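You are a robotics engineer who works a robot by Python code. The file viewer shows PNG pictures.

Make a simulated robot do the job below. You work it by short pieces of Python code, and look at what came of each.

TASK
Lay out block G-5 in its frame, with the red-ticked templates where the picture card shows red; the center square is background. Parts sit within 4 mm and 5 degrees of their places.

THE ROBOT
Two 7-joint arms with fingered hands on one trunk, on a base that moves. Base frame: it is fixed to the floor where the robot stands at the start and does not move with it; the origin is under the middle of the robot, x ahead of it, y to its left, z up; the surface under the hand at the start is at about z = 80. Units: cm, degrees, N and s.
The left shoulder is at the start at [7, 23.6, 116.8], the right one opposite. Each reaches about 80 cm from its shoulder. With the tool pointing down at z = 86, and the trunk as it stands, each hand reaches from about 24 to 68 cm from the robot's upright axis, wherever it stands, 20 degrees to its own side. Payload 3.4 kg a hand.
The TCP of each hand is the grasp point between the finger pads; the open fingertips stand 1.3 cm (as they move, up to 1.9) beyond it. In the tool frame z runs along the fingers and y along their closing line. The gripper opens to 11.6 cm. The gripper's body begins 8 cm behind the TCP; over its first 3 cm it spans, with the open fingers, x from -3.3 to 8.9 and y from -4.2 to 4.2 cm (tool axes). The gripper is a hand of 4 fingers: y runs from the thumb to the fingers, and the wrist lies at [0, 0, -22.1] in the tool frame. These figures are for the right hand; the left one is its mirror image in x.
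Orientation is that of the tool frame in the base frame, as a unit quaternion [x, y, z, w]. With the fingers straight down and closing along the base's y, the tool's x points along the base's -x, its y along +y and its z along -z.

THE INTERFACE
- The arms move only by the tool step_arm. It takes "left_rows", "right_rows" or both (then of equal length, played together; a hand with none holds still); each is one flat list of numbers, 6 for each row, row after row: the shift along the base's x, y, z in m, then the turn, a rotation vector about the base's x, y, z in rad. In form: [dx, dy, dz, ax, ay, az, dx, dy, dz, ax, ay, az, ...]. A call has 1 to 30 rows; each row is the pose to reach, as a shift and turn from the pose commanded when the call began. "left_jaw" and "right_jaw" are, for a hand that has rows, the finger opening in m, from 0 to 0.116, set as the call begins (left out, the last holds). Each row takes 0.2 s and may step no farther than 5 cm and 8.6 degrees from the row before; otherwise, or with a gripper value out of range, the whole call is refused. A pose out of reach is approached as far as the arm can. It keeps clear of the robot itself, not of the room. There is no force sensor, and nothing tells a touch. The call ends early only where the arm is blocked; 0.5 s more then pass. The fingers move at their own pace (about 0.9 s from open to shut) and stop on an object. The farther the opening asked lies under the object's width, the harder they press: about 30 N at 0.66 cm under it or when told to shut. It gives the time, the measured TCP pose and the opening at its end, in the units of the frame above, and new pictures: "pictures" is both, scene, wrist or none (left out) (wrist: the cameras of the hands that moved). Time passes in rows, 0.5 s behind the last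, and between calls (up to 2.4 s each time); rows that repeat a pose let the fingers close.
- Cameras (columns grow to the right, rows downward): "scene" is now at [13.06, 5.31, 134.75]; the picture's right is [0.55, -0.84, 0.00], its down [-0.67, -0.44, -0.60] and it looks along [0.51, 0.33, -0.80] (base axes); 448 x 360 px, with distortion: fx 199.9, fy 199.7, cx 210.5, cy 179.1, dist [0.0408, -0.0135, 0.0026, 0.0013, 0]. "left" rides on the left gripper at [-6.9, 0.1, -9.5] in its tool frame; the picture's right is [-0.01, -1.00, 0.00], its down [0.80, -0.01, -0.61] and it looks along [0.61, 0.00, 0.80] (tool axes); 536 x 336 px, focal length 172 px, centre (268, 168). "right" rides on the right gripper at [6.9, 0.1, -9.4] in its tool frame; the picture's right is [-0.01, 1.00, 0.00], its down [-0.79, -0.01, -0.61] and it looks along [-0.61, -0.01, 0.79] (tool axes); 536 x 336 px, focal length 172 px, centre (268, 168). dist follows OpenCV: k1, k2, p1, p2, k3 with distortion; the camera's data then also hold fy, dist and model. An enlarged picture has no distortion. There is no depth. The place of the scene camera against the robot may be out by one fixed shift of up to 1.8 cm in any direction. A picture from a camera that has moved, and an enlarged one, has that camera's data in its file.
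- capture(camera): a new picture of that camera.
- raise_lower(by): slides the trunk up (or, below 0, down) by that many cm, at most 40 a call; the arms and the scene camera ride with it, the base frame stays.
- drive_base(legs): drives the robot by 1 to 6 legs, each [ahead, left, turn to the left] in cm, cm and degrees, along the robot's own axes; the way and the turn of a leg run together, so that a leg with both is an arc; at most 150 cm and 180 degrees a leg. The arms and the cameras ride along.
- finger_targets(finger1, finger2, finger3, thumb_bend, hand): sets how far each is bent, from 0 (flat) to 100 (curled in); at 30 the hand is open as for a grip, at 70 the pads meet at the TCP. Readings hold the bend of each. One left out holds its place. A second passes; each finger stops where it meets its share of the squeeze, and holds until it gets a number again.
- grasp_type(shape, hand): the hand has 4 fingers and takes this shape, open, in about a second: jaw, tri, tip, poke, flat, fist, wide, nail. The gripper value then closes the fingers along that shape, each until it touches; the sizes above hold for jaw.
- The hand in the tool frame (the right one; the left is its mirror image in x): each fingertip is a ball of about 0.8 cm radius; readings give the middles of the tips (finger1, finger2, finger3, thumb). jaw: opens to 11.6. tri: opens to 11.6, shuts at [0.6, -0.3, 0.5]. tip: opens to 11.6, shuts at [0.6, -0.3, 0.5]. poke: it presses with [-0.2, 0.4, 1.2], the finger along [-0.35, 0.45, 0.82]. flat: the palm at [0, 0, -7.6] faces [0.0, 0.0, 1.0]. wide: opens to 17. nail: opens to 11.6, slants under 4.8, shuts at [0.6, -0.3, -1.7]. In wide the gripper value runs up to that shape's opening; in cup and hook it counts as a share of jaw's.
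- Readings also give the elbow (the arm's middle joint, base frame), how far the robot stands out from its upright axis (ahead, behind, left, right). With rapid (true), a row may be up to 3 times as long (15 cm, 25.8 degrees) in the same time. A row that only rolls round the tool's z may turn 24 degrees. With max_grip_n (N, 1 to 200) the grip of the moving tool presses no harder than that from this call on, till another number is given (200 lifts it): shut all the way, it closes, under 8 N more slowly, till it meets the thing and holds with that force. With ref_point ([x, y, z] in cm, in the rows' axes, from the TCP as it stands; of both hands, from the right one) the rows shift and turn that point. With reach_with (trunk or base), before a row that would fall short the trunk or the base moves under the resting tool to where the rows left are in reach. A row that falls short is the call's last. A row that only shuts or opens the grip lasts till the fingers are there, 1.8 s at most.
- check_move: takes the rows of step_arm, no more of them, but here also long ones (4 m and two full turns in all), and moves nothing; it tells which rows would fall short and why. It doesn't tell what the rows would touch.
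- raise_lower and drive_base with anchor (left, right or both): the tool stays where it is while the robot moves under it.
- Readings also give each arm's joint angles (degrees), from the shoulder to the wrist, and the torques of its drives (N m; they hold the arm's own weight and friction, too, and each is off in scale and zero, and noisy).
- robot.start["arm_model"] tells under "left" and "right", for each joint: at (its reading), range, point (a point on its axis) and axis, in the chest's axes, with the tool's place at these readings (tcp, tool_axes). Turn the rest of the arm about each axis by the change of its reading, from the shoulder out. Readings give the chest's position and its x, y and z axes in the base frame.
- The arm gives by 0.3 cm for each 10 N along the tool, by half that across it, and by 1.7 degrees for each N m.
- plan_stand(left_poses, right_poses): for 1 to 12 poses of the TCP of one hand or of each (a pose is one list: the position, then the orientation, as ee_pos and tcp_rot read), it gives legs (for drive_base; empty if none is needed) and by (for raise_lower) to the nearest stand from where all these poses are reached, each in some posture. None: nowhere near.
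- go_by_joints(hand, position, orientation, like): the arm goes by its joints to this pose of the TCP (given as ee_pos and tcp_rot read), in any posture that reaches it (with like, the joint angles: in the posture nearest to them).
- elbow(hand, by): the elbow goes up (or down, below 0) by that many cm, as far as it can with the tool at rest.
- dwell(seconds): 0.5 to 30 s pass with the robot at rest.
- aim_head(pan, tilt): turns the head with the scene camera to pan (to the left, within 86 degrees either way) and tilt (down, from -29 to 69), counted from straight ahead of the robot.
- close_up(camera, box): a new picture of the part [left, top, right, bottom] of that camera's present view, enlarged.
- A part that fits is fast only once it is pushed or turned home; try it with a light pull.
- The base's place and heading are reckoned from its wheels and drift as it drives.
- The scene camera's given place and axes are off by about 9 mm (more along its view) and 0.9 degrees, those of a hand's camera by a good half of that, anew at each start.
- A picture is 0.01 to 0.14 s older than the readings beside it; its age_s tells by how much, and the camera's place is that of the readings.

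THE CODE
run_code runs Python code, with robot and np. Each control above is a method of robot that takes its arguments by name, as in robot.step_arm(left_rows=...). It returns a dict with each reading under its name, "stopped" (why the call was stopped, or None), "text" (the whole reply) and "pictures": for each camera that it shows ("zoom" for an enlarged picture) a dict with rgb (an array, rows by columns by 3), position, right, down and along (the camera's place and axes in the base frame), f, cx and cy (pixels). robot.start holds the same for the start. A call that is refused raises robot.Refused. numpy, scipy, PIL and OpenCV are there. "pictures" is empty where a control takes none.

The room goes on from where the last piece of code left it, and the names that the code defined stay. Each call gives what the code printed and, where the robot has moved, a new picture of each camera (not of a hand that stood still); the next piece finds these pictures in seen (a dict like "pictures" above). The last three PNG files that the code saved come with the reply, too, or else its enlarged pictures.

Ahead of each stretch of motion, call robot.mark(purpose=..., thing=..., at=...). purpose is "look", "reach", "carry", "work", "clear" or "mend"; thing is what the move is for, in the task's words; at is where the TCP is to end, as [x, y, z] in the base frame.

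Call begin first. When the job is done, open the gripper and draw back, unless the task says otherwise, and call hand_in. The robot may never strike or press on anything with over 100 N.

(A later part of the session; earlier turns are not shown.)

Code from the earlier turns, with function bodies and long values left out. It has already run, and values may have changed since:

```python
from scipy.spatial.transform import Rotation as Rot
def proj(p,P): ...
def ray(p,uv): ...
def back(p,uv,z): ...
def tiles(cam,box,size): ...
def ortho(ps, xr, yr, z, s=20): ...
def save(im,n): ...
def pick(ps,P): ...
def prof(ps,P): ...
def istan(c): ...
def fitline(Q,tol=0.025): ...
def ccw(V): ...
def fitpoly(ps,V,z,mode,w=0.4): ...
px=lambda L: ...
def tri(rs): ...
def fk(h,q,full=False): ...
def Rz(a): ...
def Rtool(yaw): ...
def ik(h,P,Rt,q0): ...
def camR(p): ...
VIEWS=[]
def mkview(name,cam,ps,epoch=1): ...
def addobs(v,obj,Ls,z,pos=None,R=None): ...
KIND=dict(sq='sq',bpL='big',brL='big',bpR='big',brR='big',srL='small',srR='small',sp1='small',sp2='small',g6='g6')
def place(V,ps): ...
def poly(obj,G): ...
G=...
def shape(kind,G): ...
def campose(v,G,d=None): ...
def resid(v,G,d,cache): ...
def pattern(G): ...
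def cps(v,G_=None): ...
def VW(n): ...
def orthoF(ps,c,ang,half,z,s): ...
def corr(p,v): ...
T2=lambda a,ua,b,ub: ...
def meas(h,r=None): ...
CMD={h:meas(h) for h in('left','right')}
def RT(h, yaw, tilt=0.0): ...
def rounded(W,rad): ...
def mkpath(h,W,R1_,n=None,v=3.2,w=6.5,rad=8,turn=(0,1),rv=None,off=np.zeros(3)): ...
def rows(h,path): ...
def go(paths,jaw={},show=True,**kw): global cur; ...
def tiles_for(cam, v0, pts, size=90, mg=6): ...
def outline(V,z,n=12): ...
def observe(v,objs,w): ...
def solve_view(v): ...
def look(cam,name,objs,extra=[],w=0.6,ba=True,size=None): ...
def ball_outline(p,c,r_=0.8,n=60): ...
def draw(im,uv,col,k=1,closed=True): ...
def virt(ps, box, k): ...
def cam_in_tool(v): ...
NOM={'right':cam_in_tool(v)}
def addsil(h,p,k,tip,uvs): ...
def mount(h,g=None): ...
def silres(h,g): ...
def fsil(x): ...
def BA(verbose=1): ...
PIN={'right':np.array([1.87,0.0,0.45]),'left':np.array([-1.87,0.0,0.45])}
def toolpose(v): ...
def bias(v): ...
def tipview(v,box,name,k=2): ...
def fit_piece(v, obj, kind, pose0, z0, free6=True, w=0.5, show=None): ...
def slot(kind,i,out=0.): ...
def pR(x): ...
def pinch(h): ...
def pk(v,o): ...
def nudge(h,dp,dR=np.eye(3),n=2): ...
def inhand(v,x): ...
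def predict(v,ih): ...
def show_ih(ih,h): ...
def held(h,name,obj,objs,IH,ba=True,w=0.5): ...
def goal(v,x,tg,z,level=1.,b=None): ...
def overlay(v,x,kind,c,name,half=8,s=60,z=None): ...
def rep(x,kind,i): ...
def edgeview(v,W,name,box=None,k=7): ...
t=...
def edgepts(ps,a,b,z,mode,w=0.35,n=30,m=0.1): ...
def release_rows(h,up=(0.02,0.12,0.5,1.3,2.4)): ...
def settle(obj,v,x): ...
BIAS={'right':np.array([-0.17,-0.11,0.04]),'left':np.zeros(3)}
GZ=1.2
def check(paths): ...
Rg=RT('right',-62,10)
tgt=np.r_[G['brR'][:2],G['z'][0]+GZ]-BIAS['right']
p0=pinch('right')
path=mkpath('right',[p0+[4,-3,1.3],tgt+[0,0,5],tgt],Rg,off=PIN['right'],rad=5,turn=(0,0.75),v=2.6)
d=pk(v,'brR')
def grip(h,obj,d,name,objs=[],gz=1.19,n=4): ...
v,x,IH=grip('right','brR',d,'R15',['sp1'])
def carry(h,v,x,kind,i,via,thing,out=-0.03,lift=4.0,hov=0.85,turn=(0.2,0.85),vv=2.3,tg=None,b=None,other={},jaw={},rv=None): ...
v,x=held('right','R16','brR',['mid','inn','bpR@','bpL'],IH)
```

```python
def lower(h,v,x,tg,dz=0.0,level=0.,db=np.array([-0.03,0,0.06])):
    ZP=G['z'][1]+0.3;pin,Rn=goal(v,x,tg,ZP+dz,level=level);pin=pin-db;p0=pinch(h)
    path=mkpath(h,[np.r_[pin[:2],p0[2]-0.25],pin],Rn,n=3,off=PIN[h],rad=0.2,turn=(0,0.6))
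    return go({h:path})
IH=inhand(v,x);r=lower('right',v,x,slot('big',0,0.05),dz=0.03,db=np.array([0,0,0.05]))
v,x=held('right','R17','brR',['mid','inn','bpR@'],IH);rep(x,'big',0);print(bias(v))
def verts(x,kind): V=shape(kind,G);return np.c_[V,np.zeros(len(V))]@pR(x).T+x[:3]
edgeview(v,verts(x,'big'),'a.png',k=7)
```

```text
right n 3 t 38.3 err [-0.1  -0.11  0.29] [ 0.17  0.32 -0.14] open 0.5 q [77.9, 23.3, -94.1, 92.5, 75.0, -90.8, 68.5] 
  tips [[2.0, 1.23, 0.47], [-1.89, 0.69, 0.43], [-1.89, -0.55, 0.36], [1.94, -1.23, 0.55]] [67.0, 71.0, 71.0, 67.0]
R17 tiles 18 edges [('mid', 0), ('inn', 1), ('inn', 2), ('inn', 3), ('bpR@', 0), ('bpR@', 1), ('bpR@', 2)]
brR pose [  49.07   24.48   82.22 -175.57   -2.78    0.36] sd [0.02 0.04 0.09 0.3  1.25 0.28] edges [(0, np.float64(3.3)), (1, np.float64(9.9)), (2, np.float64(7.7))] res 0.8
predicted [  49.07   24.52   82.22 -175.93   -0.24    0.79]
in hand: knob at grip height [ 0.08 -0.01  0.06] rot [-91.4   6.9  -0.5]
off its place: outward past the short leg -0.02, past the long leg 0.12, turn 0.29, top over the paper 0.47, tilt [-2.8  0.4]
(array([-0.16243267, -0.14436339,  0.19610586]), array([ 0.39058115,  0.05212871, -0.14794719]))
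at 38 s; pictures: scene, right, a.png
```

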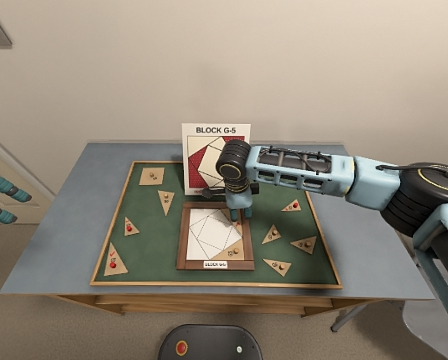

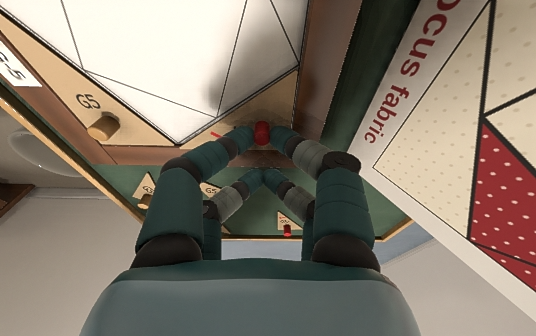

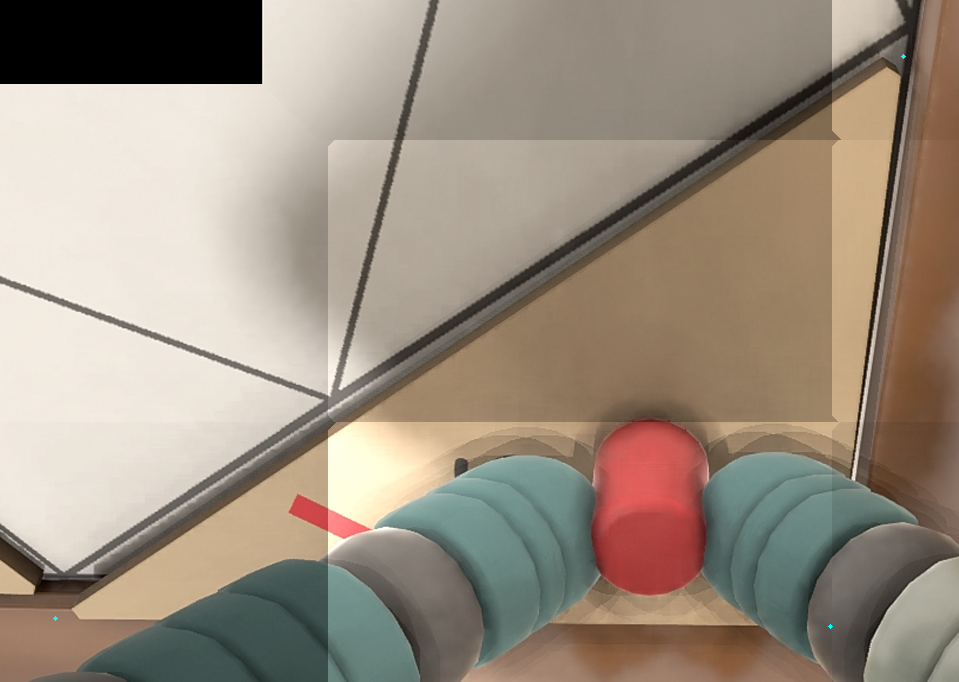

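```python
IH=inhand(v,x)
def adjust(h,v,x,tg,dz=0.0,n=2):
    ZP=G['z'][1]+0.3;pin,Rn=goal(v,x,tg,ZP+dz,level=0.);p0=pinch(h);print('step',np.round(pin-p0,2))
    return go({h:mkpath(h,[np.r_[pin[:2],p0[2]],pin],Rn,n=n,off=PIN[h],rad=0.05)})
r=adjust('right',v,x,slot('big',0,0.05),dz=0.02)
v,x=held('right','R18','brR',['mid','inn','bpR@'],IH);rep(x,'big',0);print(bias(v))
edgeview(v,verts(x,'big'),'a.png',k=7)
```

```text
step [ 0.07  0.07 -0.15]
right n 2 t 39.0 err [-0.14 -0.18  0.21] [0.17 0.34 0.15] open 0.5 q [77.7, 23.0, -94.2, 92.1, 74.8, -90.6, 68.4] 
  tips [[1.8, 1.06, 0.51], [-1.89, 0.69, 0.43], [-1.89, -0.55, 0.36], [1.94, -1.23, 0.55]] [68.0, 71.0, 71.0, 67.0]
R18 tiles 19 edges [('mid', 0), ('mid', 3), ('inn', 1), ('inn', 2), ('inn', 3), ('bpR@', 0), ('bpR@', 1), ('bpR@', 2)]
brR pose [  49.09   24.58   81.97 -175.63   -0.63    0.28] sd [0.01 0.04 0.08 0.26 1.01 0.24] edges [(0, np.float64(3.3)), (1, np.float64(9.8)), (2, np.float64(7.5))] res 0.1
predicted [  49.1    24.56   81.97 -175.57   -2.86    0.47]
in hand: knob at grip height [ 0.07 -0.03  0.07] rot [-91.5   9.1  -0.1]
off its place: outward past the short leg -0.00, past the long leg 0.02, turn 0.23, top over the paper 0.23, tilt [-0.6  0.3]
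(array([-0.20187895, -0.13913505,  0.10009793]), array([0.30460897, 0.17620517, 0.13920099]))
at 39 s; pictures: scene, a.png
```

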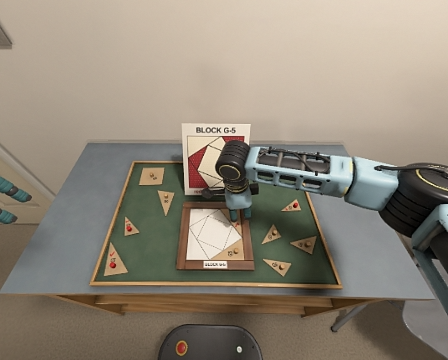

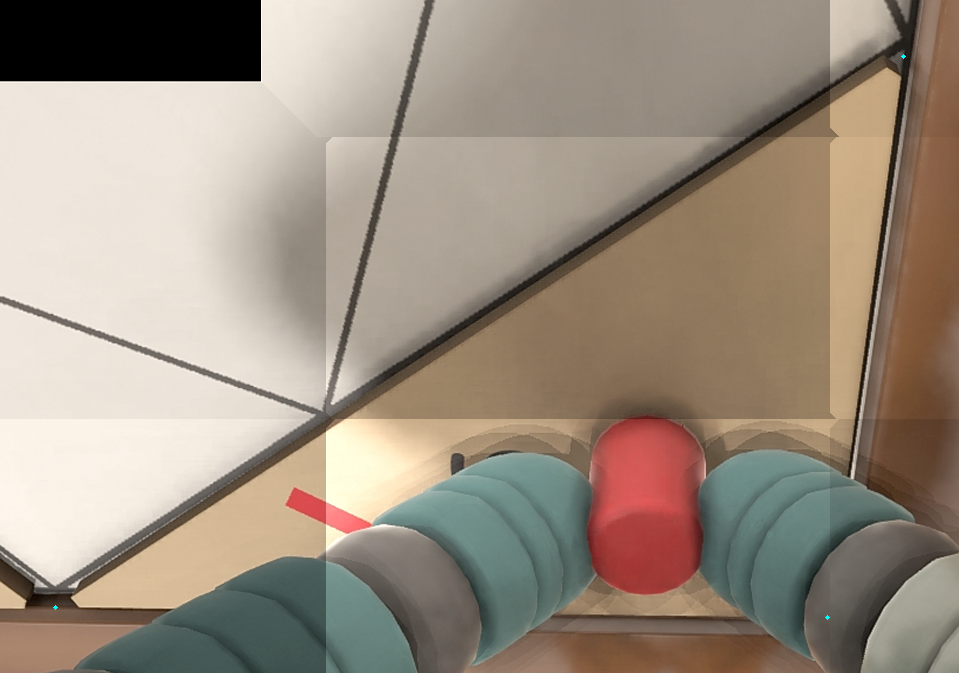

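```python
IH=inhand(v,x)
r=go({'right':nudge('right',np.array([0.10,-0.02,0.02]),n=1)})
v,x=held('right','R19','brR',['mid','inn','bpR@'],IH);rep(x,'big',0)
def release(h,obj,kind,i,name,objs,thing):
    pa=release_rows(h);robot.mark(purpose='clear',thing=thing,at=pa[-1][0].tolist())
    r=go({h:pa},{h:2.4})
    G[obj+'@']=x[[0,1,3]].copy()
    v=look(h,name,objs,extra=outline(*poly(obj+'@',G)));BA(0)
    x2,W=fit_piece(v,obj,kind,G[obj+'@'],G['z'][2]);rep(x2,kind,i);settle(obj,v,x2);rep(np.r_[G[obj+'@'][:2],G['z'][2],G[obj+'@'][2],0,0],kind,i)
    edgeview(v,W,'a.png',k=7);return v,x2
e=(x[:2]-slot('big',0)[:2])
if abs(x[2]-G['z'][1]-0.3)<0.12 and np.abs(e).max()<0.2:
    v,x=release('right','brR','big',0,'R20',['mid','inn','bpR@'],'red-ticked large template G5, now in the far-right corner')
```

```text
right n 1 t 39.6 err [-0.18 -0.12  0.13] [0.17 0.34 0.15] open 0.48 q [77.7, 22.7, -94.2, 91.8, 74.8, -90.6, 68.3] 
  tips [[1.8, 1.06, 0.51], [-1.89, 0.69, 0.43], [-1.89, -0.55, 0.36], [1.94, -1.23, 0.55]] [68.0, 71.0, 71.0, 67.0]
R19 tiles 18 edges [('mid', 0), ('mid', 3), ('inn', 1), ('inn', 2), ('inn', 3), ('bpR@', 0), ('bpR@', 1), ('bpR@', 2)]
brR pose [  49.13   24.7    82.07 -175.74   -0.      0.1 ] sd [0.01 0.03 0.07 0.25 0.97 0.23] edges [(0, np.float64(3.3)), (1, np.float64(9.8)), (2, np.float64(7.5))] res 0.1
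predicted [  49.12   24.65   81.99 -175.59   -0.52    0.27]
in hand: knob at grip height [ 0.1  -0.02 -0.03] rot [-91.7   9.6   0.1]
off its place: outward past the short leg 0.06, past the long leg -0.09, turn 0.11, top over the paper 0.31, tilt [-0.   0.1]
right n 5 t 41.7 err [-0.1  -0.09  0.07] [0.17 0.34 0.15] open 2.6 q [79.5, 23.5, -92.4, 93.5, 76.5, -93.2, 68.6] 
  tips [[1.89, 1.91, 0.44], [-1.92, 1.99, 0.33], [-1.88, -2.0, 0.4], [1.94, -2.13, 0.4]] [62.0, 62.0, 62.0, 61.0]
R20 tiles 18 edges [('mid', 0), ('mid', 3), ('inn', 1), ('inn', 2), ('inn', 3), ('bpR@', 0), ('bpR@', 1), ('bpR@', 2)]
brR pose [  49.15   24.72   82.06 -175.76   -0.12    0.15] sd [0.01 0.03 0.08 0.21 1.04 0.23] edges [(0, np.float64(5.1)), (1, np.float64(9.8)), (2, np.float64(8.1))] res 0.0
off its place: outward past the short leg 0.07, past the long leg -0.10, turn 0.09, top over the paper 0.31, tilt [-0.1  0.2]
off its place: outward past the short leg 0.07, past the long leg -0.09, turn 0.16, top over the paper 0.30, tilt [0. 0.]
at 42 s; pictures: scene, right, a.png
```

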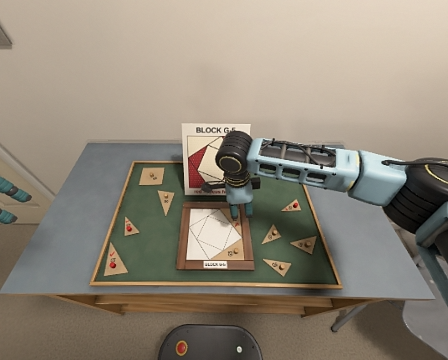

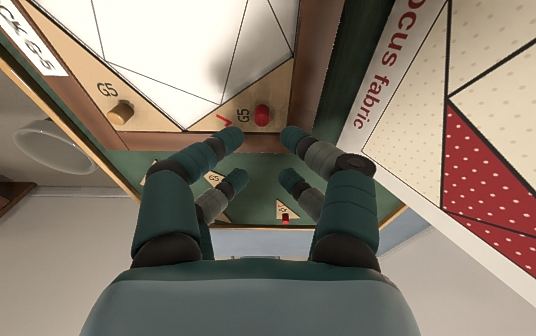

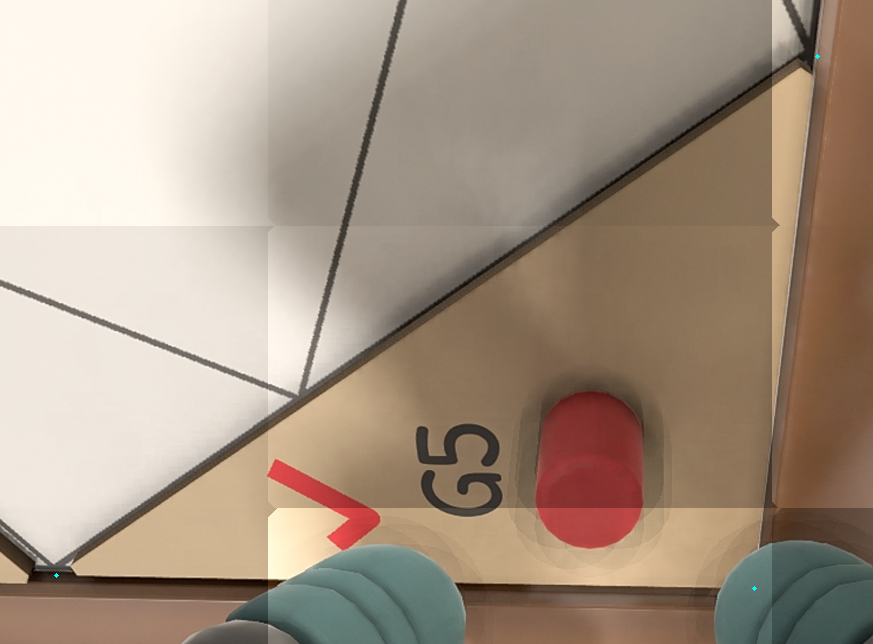

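```python
robot.mark(purpose='reach',thing='red-ticked large template G5 (left)',at=[32.8,53.6,82.7])
cur=robot.grasp_type(shape='tip',hand='left')
Rg=RT('right',8,10);tgt=np.r_[G['srR'][:2],G['z'][0]+GZ]-BIAS['right'];p0=pinch('right')
pr=mkpath('right',[p0+[0,-4,1.3],tgt+[0,0,5],tgt],Rg,off=PIN['right'],rad=5,turn=(0.05,0.8),n=16)
Rl=RT('left',102,10);tl=np.r_[G['brL'][:2],G['z'][0]+GZ+3.5]
pl=mkpath('left',[tl+[0,0,5],tl],Rl,off=PIN['left'],rad=5,turn=(0,0.97),n=16)
check({'right':pr,'left':pl})
robot.mark(purpose='reach',thing='red-ticked small template G5 (right); left hand over the red-ticked large one',at=pr[-1][0].tolist())
r=go({'right':pr,'left':pl},{'left':2.4},max_grip_n=3)
vl=look('left','L2',['brL','srL']);v=look('right','R21',['srR','sp1','g6']);BA(1);d=pk(v,'srR')
zt=tipview(v,[200,85,330,167],'a.png')
```

```text
every row is in reach
Traceback (most recent call last):
  File "code44", line 10, in <module>
    r=go({'right':pr,'left':pl},{'left':2.4},max_grip_n=3)
  File "code17", line 41, in go
    r=robot.step_arm(**a,**kw);cur=r
Refused: row 6 steps farther than a row can; nothing moved
at 43 s; pictures: scene
```

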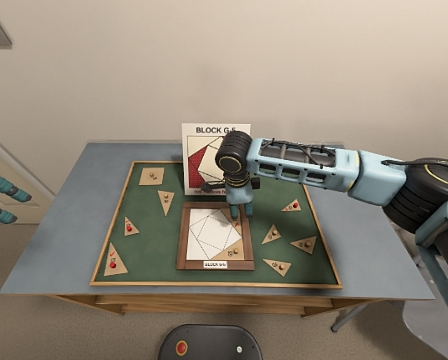

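```python
def steps(h,path):
    Q=[CMD[h]]+list(path)
    return max(np.linalg.norm(b[0]-a[0]) for a,b in zip(Q,Q[1:])),max(np.degrees(Rot.from_matrix(b[1]@a[1].T).magnitude()) for a,b in zip(Q,Q[1:]))
pr=mkpath('right',[p0+[0,-4,1.3],tgt+[0,0,5],tgt],Rg,off=PIN['right'],rad=5,turn=(0,0.82),n=18)
pl=mkpath('left',[tl+[0,0,5],tl],Rl,off=PIN['left'],rad=5,turn=(0,0.97),n=18)
print(steps('right',pr),steps('left',pl));check({'right':pr,'left':pl})
r=go({'right':pr,'left':pl},{'left':2.4},max_grip_n=3)
vl=look('left','L2',['brL','srL']);v=look('right','R21',['srR','sp1','g6']);BA(1);d=pk(v,'srR')
zt=tipview(v,[200,85,330,167],'a.png')
```

```text
(np.float64(1.7513835209572601), np.float64(7.6678077014613555)) (np.float64(2.168096695924872), np.float64(6.934956591998661))
every row is in reach
right n 18 t 47.1 err [-0.11 -0.27  0.09] [-0.23 -0.02 -0.08] open 2.6 q [79.7, 55.6, -98.2, 98.0, 74.4, -66.8, -47.7] 
  tips [[1.89, 1.91, 0.44], [-1.92, 1.99, 0.33], [-1.88, -2.0, 0.4], [1.94, -2.13, 0.4]] [62.0, 62.0, 62.0, 61.0]
left n 18 t 47.1 err [-0.11 -0.18  0.05] [-0.05  0.15 -0.03] open 2.33 q [10.5, 82.5, -30.0, 140.8, -105.1, 74.8, 61.9] 
  tips [[-1.88, 1.97, 0.57], [1.87, 2.03, 0.49], [1.84, -2.07, 0.43], [-1.86, -2.0, 0.5]] [62.0, 62.0, 62.0, 62.0]
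L2 tiles 10 edges [('brL', 0), ('brL', 1), ('brL', 2), ('srL', 0), ('srL', 1), ('srL', 2)]
R21 tiles 6 edges [('srR', 0), ('srR', 1), ('srR', 2)]
z [80.84 81.75 82.05] +- [0.06 0.06 0.06]
frame [43.23 29.69  4.11] +- [0.03 0.02 0.06]
pat [15.23] +- [0.02]
left [-0.39  0.37 -0.61  0.14 -0.11  0.01] +- [0.06 0.07 0.08 0.11 0.09 0.09]
right [ 0.31 -0.02 -0.98 -0.39  0.09 -0.01] +- [0.02 0.03 0.05 0.04 0.06 0.05]
srR [54.54  4.96 97.86] +- [0.03 0.03 0.11]
L2 6 0.1 [-0.02  0.03 -0.09  0.04  0.08  0.02]
R21 3 0.23 [-0.01 -0.    0.07  0.01 -0.02  0.01]
pinch - knob [ 0.046 -0.176  1.178] bias [-0.15 -0.23  0.06] [-0.1   0.12 -0.2 ]
at 47 s; pictures: scene, right, left, a.png
```

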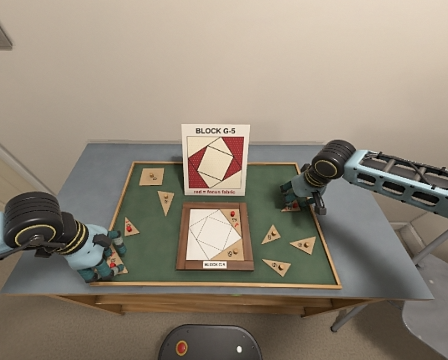

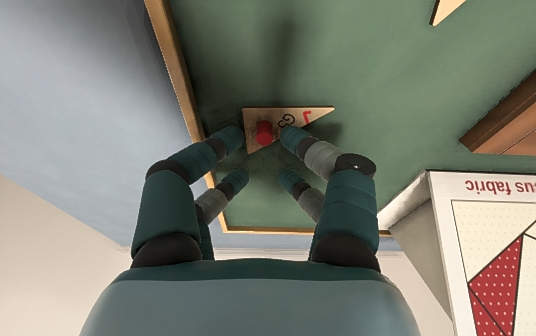

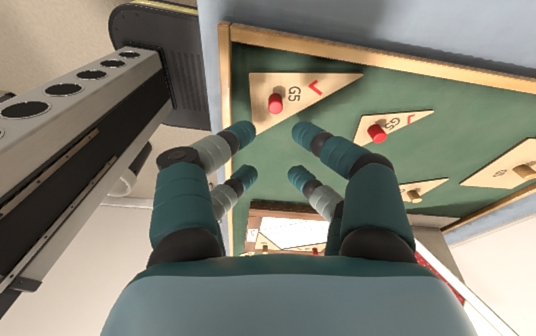

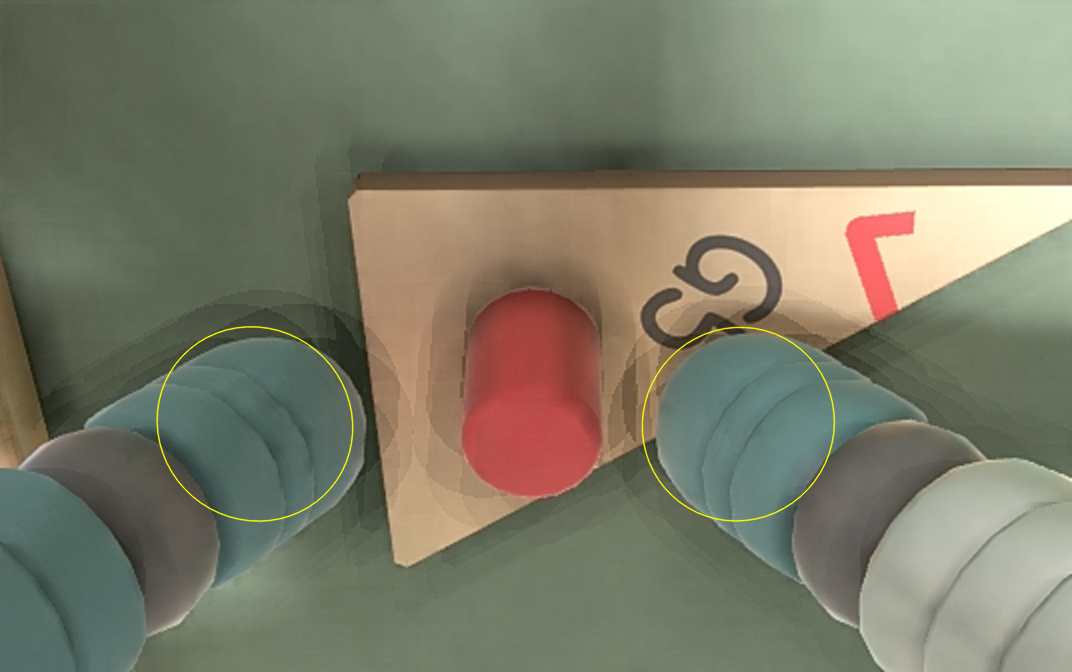

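```python
NOM['left']=cam_in_tool(vl);print(NOM['left'],NOM['right'])
ztl=tipview(vl,[206,112,336,200],'b.png')
v,x,IH=grip('right','srR',d*[1,0.7,1],'R22')
```

```text
(array([-6.93967026,  0.04222238, -9.51226545]), array([[-0.00888344,  0.79480528,  0.60679951],
       [-0.99995884, -0.00594011, -0.00685868],
       [-0.00184686, -0.60683546,  0.79482534]])) (array([ 6.90130775,  0.14473038, -9.50392574]), array([[-0.00808669, -0.79331889, -0.60875261],
       [ 0.99996587, -0.00538435, -0.00626677],
       [ 0.00169381, -0.60878251,  0.79333536]]))
right n 4 t 48.5 err [-0.02 -0.24  0.01] [-0.23 -0.02 -0.08] open 0.65 q [79.6, 55.5, -98.2, 98.0, 74.3, -66.8, -47.6] 
  tips [[1.92, 1.29, 0.56], [-1.88, 0.65, 0.5], [-1.94, -0.75, 0.57], [1.96, -1.46, 0.5]] [66.0, 70.0, 70.0, 66.0]
R22 tiles 4 edges [('srR', 0), ('srR', 1), ('srR', 2)]
srR pose [54.69  4.94 80.85 97.87 -0.03 -0.07] sd [0.02 0.01 0.03 0.13 0.34 0.27] edges [(0, np.float64(3.9)), (1, np.float64(7.0)), (2, np.float64(5.8))] res 0.0
[54.54  4.96 97.86] 80.84462736564748
pinch - knob [ 0.174 -0.004  1.147] bias [ 0.03 -0.18  0.02] [-0.13  0.06 -0.15]
in hand: knob at grip height [ 0.04 -0.02  0.08] rot [90.   9.9  0.1]
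at 48 s; pictures: scene, right, b.png, a.png
```

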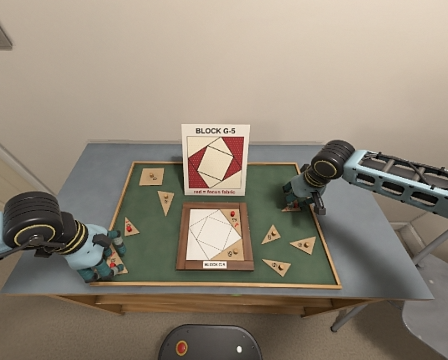

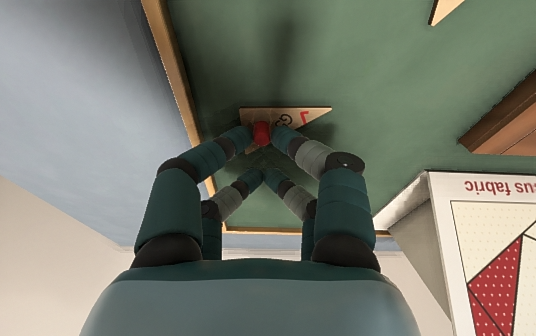

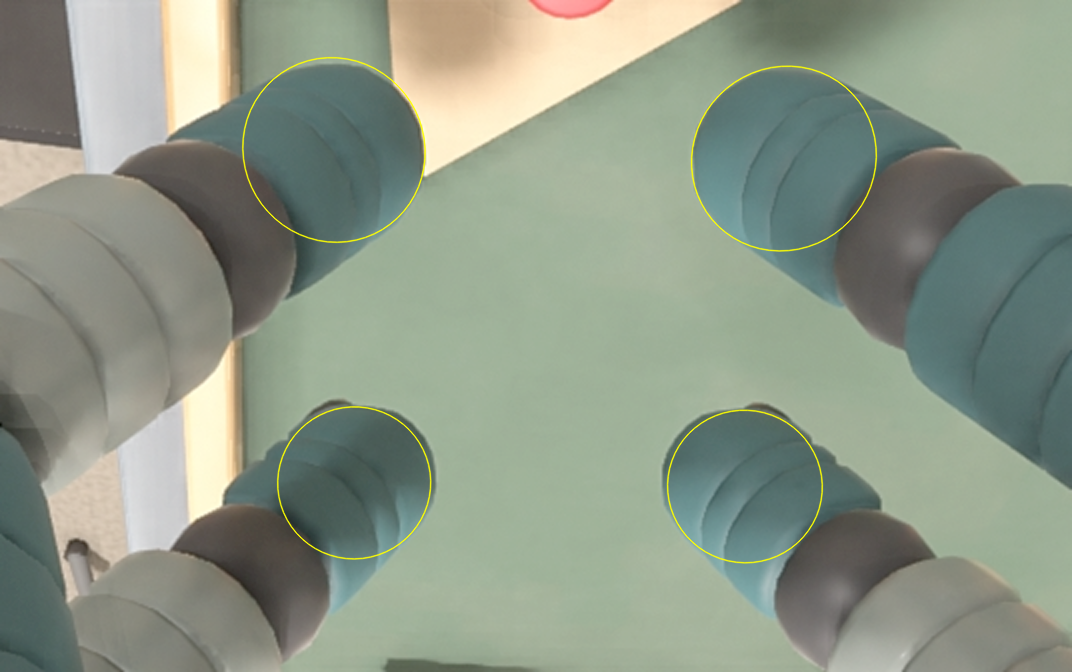

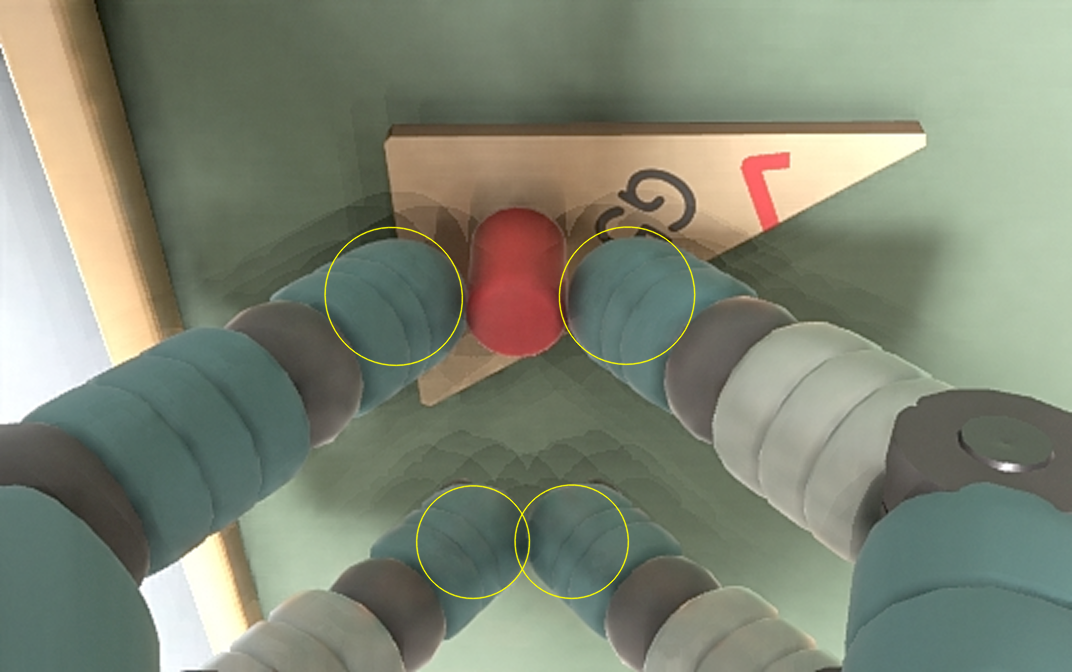

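```python
rr=robot.capture(camera='right');print(rr['t'],rr.get('right_fingertips'),rr.get('right_opening'),rr.get('right_bend'))
t=vl['tips']
addsil('left',ztl,2,t[0],[(335,64),(380,75),(412,108),(424,155)]);addsil('left',ztl,2,t[3],[(785,66),(735,80),(702,115),(692,160)])
addsil('left',ztl,2,t[1],[(365,406),(405,418),(430,448),(436,485)]);addsil('left',ztl,2,t[2],[(735,409),(695,421),(670,448),(662,485)])
BA(1)
zt=tipview(v,[225,105,300,152],'a.png')
```

```text
Traceback (most recent call last):
  File "code47", line 2, in <module>
    rr=robot.capture(camera='right');print(rr['t'],rr.get('right_fingertips'),rr.get('right_opening'),rr.get('right_bend'))
                                           ~~^^^^^
KeyError: 't'
at 48 s; pictures: none, as the robot has not moved
```

```python
t=vl['tips']
addsil('left',ztl,2,t[0],[(335,64),(380,75),(412,108),(424,155)]);addsil('left',ztl,2,t[3],[(785,66),(735,80),(702,115),(692,160)])
addsil('left',ztl,2,t[1],[(365,406),(405,418),(430,448),(436,485)]);addsil('left',ztl,2,t[2],[(735,409),(695,421),(670,448),(662,485)])
BA(1)
zt=tipview(v,[225,105,300,152],'a.png')
print(open('now.json').read()[:1500])
```

```text
z [80.84 81.75 82.05] +- [0.05 0.05 0.05]
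frame [43.22 29.7   4.11] +- [0.02 0.02 0.06]
pat [15.23] +- [0.01]
left [-0.38  0.38 -0.63  0.12 -0.12  0.01] +- [0.03 0.04 0.07 0.11 0.09 0.09]
right [ 0.31 -0.03 -0.98 -0.39  0.09 -0.  ] +- [0.02 0.03 0.04 0.04 0.06 0.05]
srR [54.53  4.96 97.86] +- [0.03 0.03 0.11]
L2 6 0.1 [-0.02  0.03 -0.11  0.05  0.09  0.01]
R21 3 0.23 [-0.01 -0.    0.07  0.01 -0.03  0.01]
{"scene": "pics/535_scene", "right": "pics/535_right", "left": "pics/535_left"}
at 48 s; pictures: a.png
```

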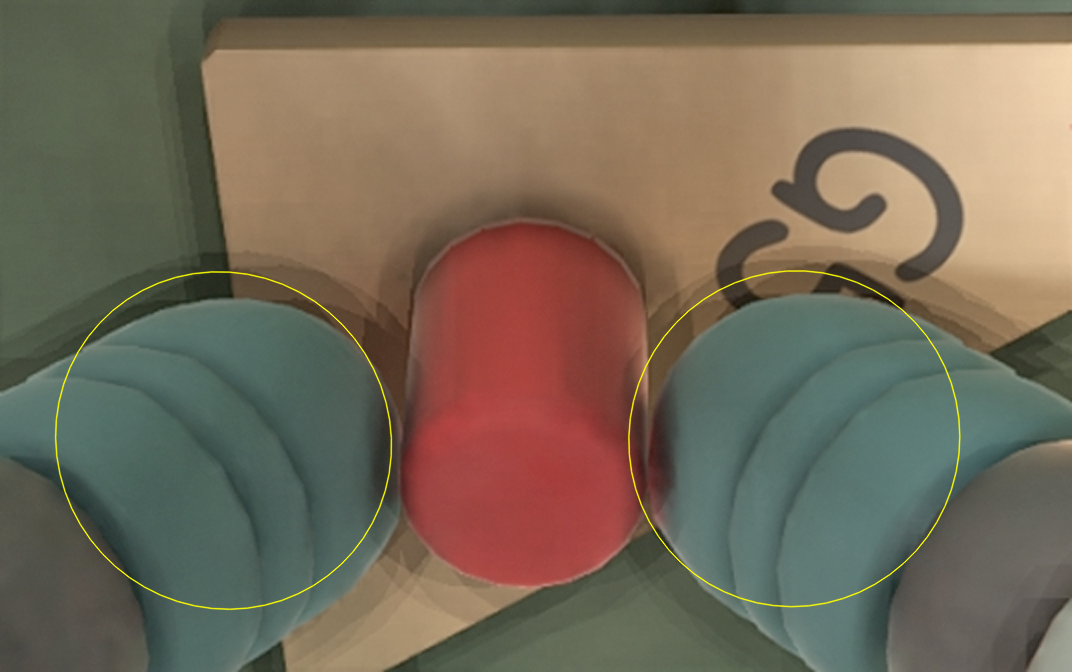

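```python
def lift(h,ups=(0.05,0.15,0.5,1.3,2.2)):
    P,R=CMD[h];return go({h:[(P+[0,0,u],R) for u in ups]})
robot.mark(purpose='carry',thing='red-ticked small template G5 to the right inner triangle',at=[44.1,25.3,83.2])
r=lift('right')
v,x=held('right','R23','srR',['sp1','g6'],IH);IH=inhand(v,x)
zt=tipview(v,[225,105,300,152],'a.png')
```

```text
right n 5 t 50.0 err [-0.17 -0.12 -0.01] [-0.11 -0.13 -0.07] open 0.44 q [81.5, 56.7, -96.8, 100.1, 75.6, -69.7, -47.5] 
  tips [[1.88, 1.14, 0.46], [-1.92, 0.64, 0.46], [-1.89, -0.61, 0.36], [1.85, -1.16, 0.39]] [67.0, 71.0, 71.0, 67.0]
R23 tiles 5 edges []
srR pose [54.49  4.95 83.07 97.42 -1.64 -0.09] sd [0.02 0.01 0.03 0.13 0.33 0.27] edges [(0, np.float64(3.9)), (1, np.float64(7.0)), (2, np.float64(5.8))] res 0.1
predicted [54.52  4.96 83.06 97.79  0.01 -0.02]
in hand: knob at grip height [0.07 0.01 0.07] rot [89.9 10.  -1.6]
at 50 s; pictures: scene, right, a.png
```

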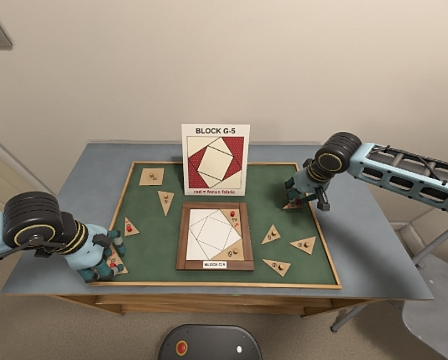

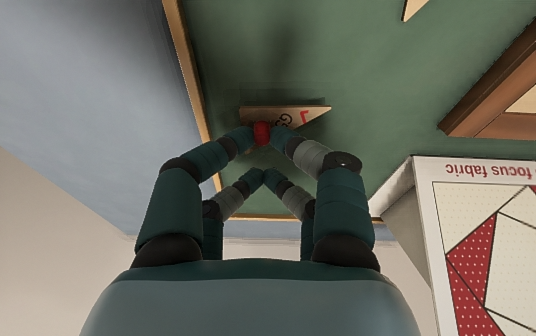

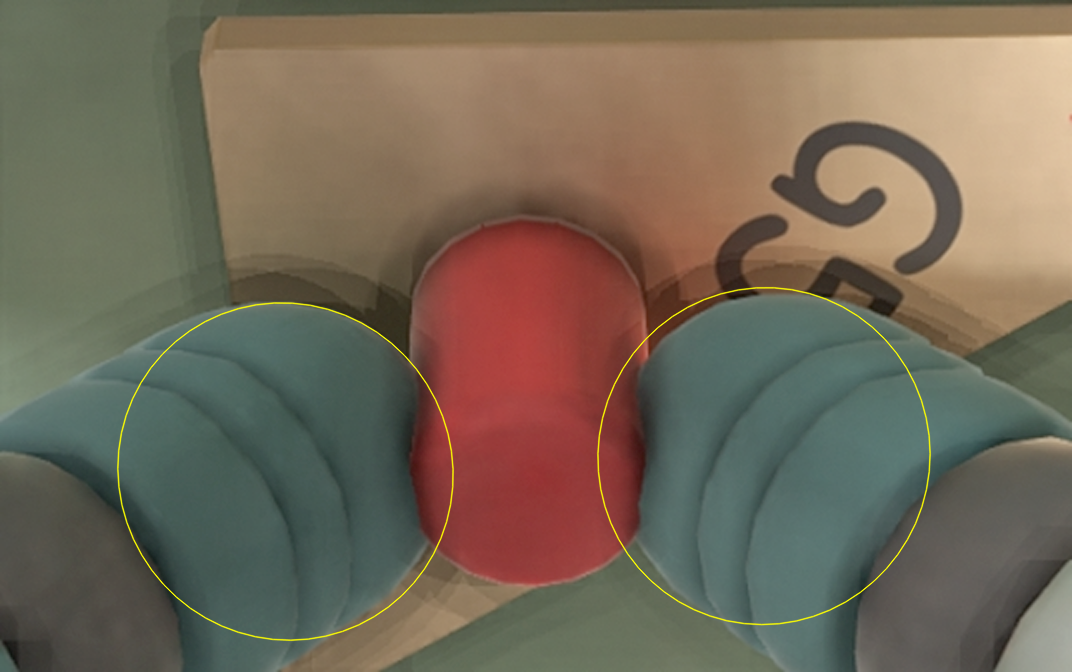

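```python
OUT={0:'brR@',1:'bpL@',2:'brL@',3:'bpR@'};INN={0:'sp1@',1:'srL@',2:'sp2@',3:'srR@'}
def hypgap(P,obj):
    V,_=poly(obj,G);d=V[2]-V[1];n=np.array([d[1],-d[0]])/np.linalg.norm(d);return (np.atleast_2d(P)-V[1])@n,n
def gaps_in(ps,i):
    V=place(shape('small',G),ps);return hypgap(V[[0,1]],OUT[(i+1)%4])[0],hypgap(V[[0,2]],OUT[i])[0]
def tg_in(i,gs,gl):
    s=slot('small',i);a,b=gaps_in(s,i);n1=hypgap(s[:2],OUT[(i+1)%4])[1];n2=hypgap(s[:2],OUT[i])[1]
    return np.r_[s[:2]+np.linalg.solve(np.array([n1,n2]),[gs-a.min(),gl-b.min()]),s[2]]
print(gaps_in(slot('small',3),3),tg_in(3,.18,.18)-slot('small',3))
def carry(h,v,x,tg,via,hov=0.8,turn=(0.1,0.85),vv=2.4,b=None,other={},jaw={},level=0.,n=None):
    ZP=G['z'][1]+0.3
    pin,Rn=goal(v,x,tg,ZP+hov,level=level,b=BIAS[h] if b is None else b)
    path=mkpath(h,[np.array(w) for w in via]+[pin+[0,0,2.8],pin],Rn,off=PIN[h],rad=3,turn=turn,v=vv,n=n)
    paths={h:path};paths.update(other);print([steps(k,p) for k,p in paths.items()]);check({k:list(p)+[p[-1]]*(max(map(len,paths.values()))-len(p)) for k,p in paths.items()})
    return go(paths,jaw)
BIAS['right']=np.array([-0.15,-0.12,0.05])
r=carry('right',v,x,tg_in(3,.2,.2),[pinch('right')+[-2,3,2.6]],level=0.7)
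v,x=held('right','R24','srR',['mid','inn','bpR@','brR@','sp2'],IH);rep(x,'small',3);print(gaps_in(x[[0,1,3]],3),bias(v));IH=inhand(v,x)
edgeview(v,verts(x,'small'),'a.png',box=[205,80,355,175],k=7)
```

```text
(array([0.03681561, 0.02335352]), array([0.15664881, 0.16565396])) [-0.0777803   0.13800852  0.        ]
[(np.float64(3.107264871994937), np.float64(4.133926804705552))]
every row is in reach
right n 12 t 52.9 err [-0.2  -0.35 -0.1 ] [-0.28  0.35 -0.09] open 0.44 q [80.5, 34.9, -99.7, 115.6, 69.6, -72.7, -40.3] 
  tips [[1.88, 1.14, 0.46], [-1.92, 0.64, 0.46], [-1.89, -0.61, 0.36], [1.85, -1.16, 0.39]] [67.0, 71.0, 71.0, 67.0]
R24 tiles 16 edges [('mid', 0), ('mid', 1), ('inn', 0), ('inn', 1), ('inn', 3), ('bpR@', 0), ('bpR@', 1), ('bpR@', 2), ('brR@', 1), ('brR@', 2)]
srR pose [ 42.37  24.08  82.67 128.04  -0.41   0.47] sd [0.02 0.01 0.03 0.13 0.39 0.18] edges [(0, np.float64(3.8)), (1, np.float64(6.7)), (2, np.float64(5.9))] res 0.0
predicted [ 42.35  24.06  82.71 127.96  -0.6    0.38]
in hand: knob at grip height [0.05 0.   0.11] rot [90.  10.  -1.4]
off its place: outward past the short leg -0.06, past the long leg 0.15, turn 0.23, top over the paper 0.94, tilt [-0.4  0.5]
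(array([0.09892015, 0.10102162]), array([ 0.01571037, -0.00392911])) (array([-0.23938522, -0.3597017 , -0.092547  ]), array([-0.2508026 ,  0.4560562 , -0.06500843]))
at 53 s; pictures: scene, right, a.png
```

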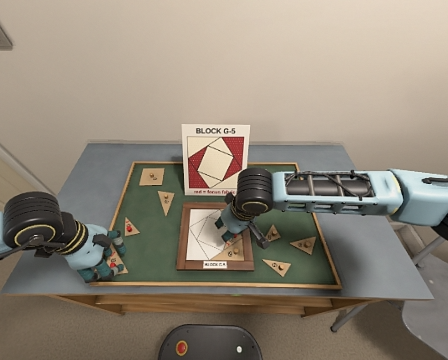

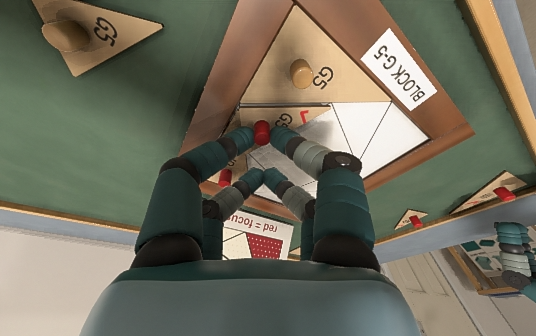

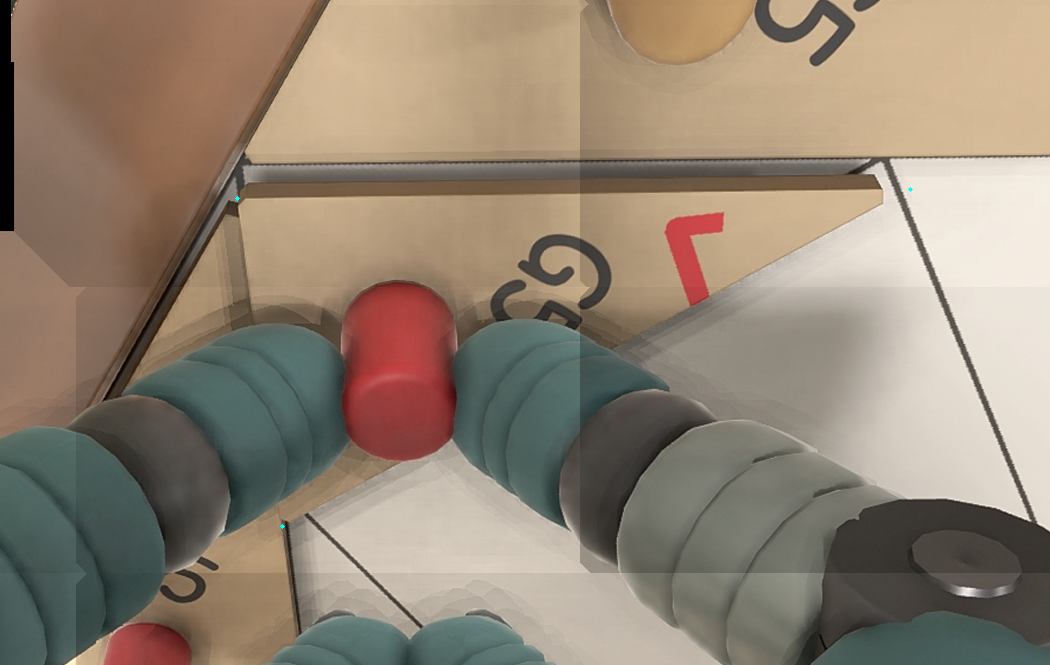

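```python
r=lower('right',v,x,tg_in(3,.13,.13),dz=0.02,db=np.array([0.02,0.04,0.12]))
v,x=held('right','R25','srR',['mid','inn','bpR@','brR@'],IH);rep(x,'small',3);print(gaps_in(x[[0,1,3]],3),bias(v));IH=inhand(v,x)
edgeview(v,verts(x,'small'),'a.png',box=[205,80,355,175],k=7)
```

```text
right n 3 t 53.9 err [-0.03 -0.21 -0.05] [-0.28  0.35  0.14] open 0.5 q [79.8, 34.2, -100.1, 114.6, 68.8, -72.1, -40.3] 
  tips [[1.92, 1.04, 0.39], [-1.92, 0.64, 0.46], [-1.89, -0.61, 0.36], [1.85, -1.16, 0.39]] [68.0, 71.0, 71.0, 66.0]
R25 tiles 17 edges [('mid', 0), ('mid', 1), ('inn', 0), ('inn', 1), ('inn', 3), ('bpR@', 0), ('bpR@', 1), ('bpR@', 2), ('brR@', 1), ('brR@', 2)]
srR pose [ 42.47  24.3   82.06 127.82   0.36   0.3 ] sd [0.02 0.01 0.03 0.13 0.41 0.18] edges [(0, np.float64(3.8)), (1, np.float64(6.9)), (2, np.float64(5.7))] res 0.0
predicted [ 42.48  24.32  82.   128.05  -0.41   0.42]
in hand: knob at grip height [ 0.07 -0.02  0.05] rot [89.6  9.4 -0.8]
off its place: outward past the short leg -0.17, past the long leg -0.07, turn 0.01, top over the paper 0.33, tilt [0.4 0.3]
(array([0.20672758, 0.19390798]), array([0.22947863, 0.23243685])) (array([-0.18044327, -0.18830191, -0.02354235]), array([-0.24730195,  0.40548545,  0.17404799]))
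at 54 s; pictures: scene, right, a.png
```

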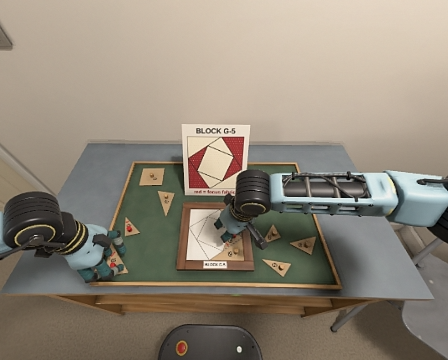

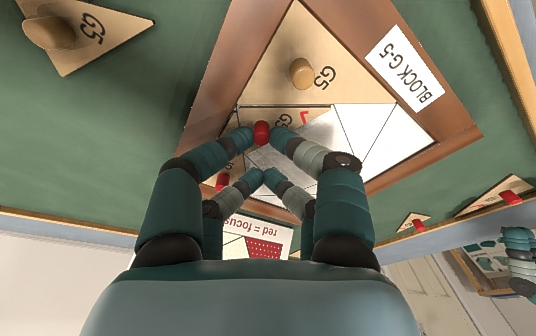

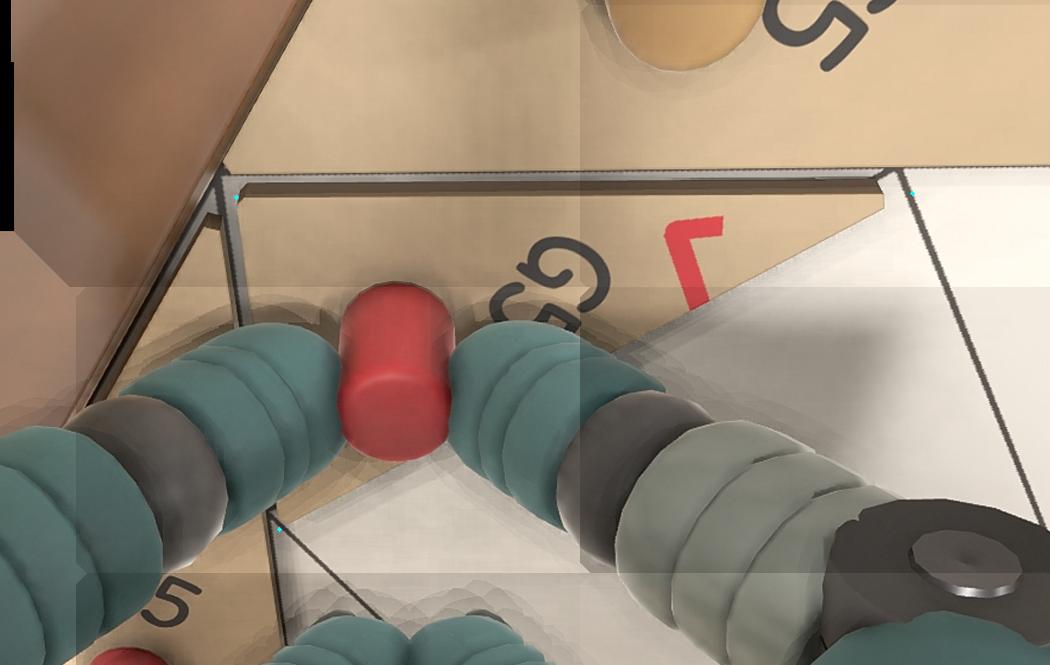

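```python
def slide(h,v,x,tg,dz=0.0,n=2):
    pin,Rn=goal(v,x,tg,x[2]+dz,level=0.);print('step',np.round(pin-pinch(h),2))
    return go({h:mkpath(h,[pin],Rn,n=n,off=PIN[h])})
r=slide('right',v,x,tg_in(3,-0.03,0.04),dz=0.02)
v,x=held('right','R26','srR',['mid','inn','bpR@'],IH);rep(x,'small',3);print(gaps_in(x[[0,1,3]],3),bias(v));IH=inhand(v,x)
edgeview(v,verts(x,'small'),'a.png',box=[205,80,355,175],k=7)
```

```text
step [-0.01 -0.29  0.02]
right n 2 t 54.7 err [-0.09 -0.    0.04] [-0.28  0.35  0.14] open 0.5 q [79.9, 34.6, -100.1, 114.9, 68.9, -72.1, -40.4] 
  tips [[1.92, 1.04, 0.39], [-1.92, 0.64, 0.46], [-1.89, -0.61, 0.36], [1.85, -1.16, 0.39]] [68.0, 71.0, 71.0, 66.0]
R26 tiles 14 edges [('mid', 0), ('mid', 1), ('inn', 0), ('inn', 1), ('inn', 3), ('bpR@', 0), ('bpR@', 1), ('bpR@', 2)]
srR pose [ 42.46  24.09  82.11 127.92   0.28   1.07] sd [0.02 0.01 0.03 0.13 0.39 0.18] edges [(0, np.float64(3.8)), (1, np.float64(7.0)), (2, np.float64(5.9))] res 0.0
predicted [ 42.46  24.1   82.12 127.78   0.38   0.27]
in hand: knob at grip height [ 0.07 -0.03  0.06] rot [89.7 10.1 -0.4]
off its place: outward past the short leg -0.01, past the long leg 0.06, turn 0.11, top over the paper 0.38, tilt [0.3 1.1]
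(array([0.05280872, 0.04839312]), array([0.10286343, 0.09178963])) (array([-0.17758169, -0.09260483,  0.01754192]), array([-0.22689839,  0.37866248,  0.13991048]))
at 55 s; pictures: scene, a.png
```

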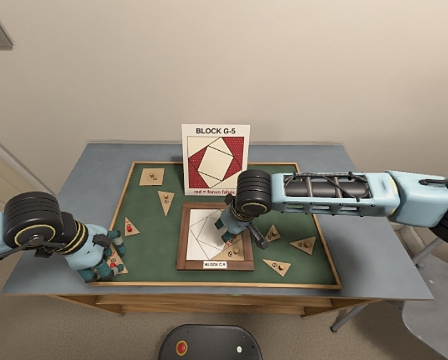

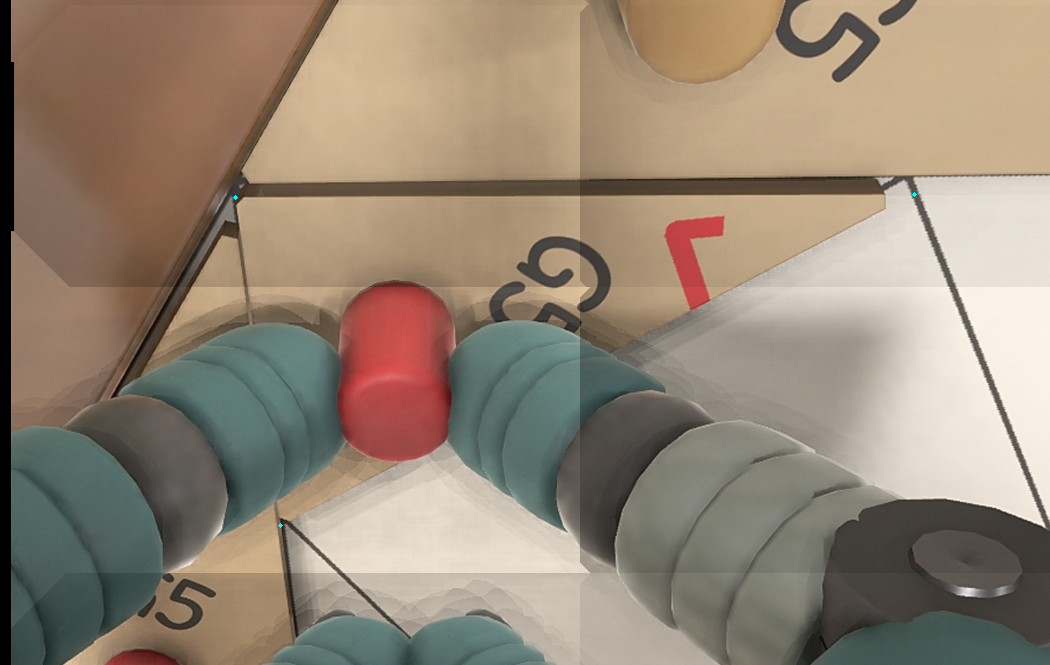

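```python
r=go({'right':nudge('right',np.array([0.0,-0.14,-0.03]),n=1)})
v,x=held('right','R27','srR',['mid','inn','bpR@'],IH);rep(x,'small',3);print(gaps_in(x[[0,1,3]],3),bias(v));IH=inhand(v,x)
edgeview(v,verts(x,'small'),'b.png',box=[205,80,355,175],k=7)
```

```text
right n 1 t 55.2 err [-0.07 -0.    0.05] [-0.13  0.28  0.15] open 0.5 q [79.8, 34.9, -100.1, 115.0, 68.8, -72.0, -40.5] 
  tips [[1.92, 1.04, 0.39], [-1.92, 0.64, 0.46], [-1.89, -0.61, 0.36], [1.85, -1.16, 0.39]] [68.0, 71.0, 71.0, 66.0]
R27 tiles 14 edges [('mid', 0), ('mid', 1), ('mid', 2), ('inn', 0), ('inn', 1), ('inn', 3), ('bpR@', 0), ('bpR@', 1), ('bpR@', 2)]
srR pose [ 42.53  24.03  81.95 129.91   3.28   2.8 ] sd [0.02 0.01 0.03 0.14 0.42 0.18] edges [(0, np.float64(3.6)), (1, np.float64(6.8)), (2, np.float64(5.8))] res 0.2
predicted [ 42.48  23.97  82.07 127.94   0.37   1.08]
in hand: knob at grip height [ 0.02 -0.08  0.19] rot [91.1  9.6  3. ]
off its place: outward past the short leg 0.08, past the long leg 0.06, turn 2.10, top over the paper 0.22, tilt [3.3 2.8]
(array([-0.09426897,  0.05095176]), array([ 0.1646142 , -0.07149476])) (array([-0.16306918, -0.07848859,  0.0092195 ]), array([-0.14504739,  0.38617668,  0.15595777]))
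at 55 s; pictures: scene, b.png
```

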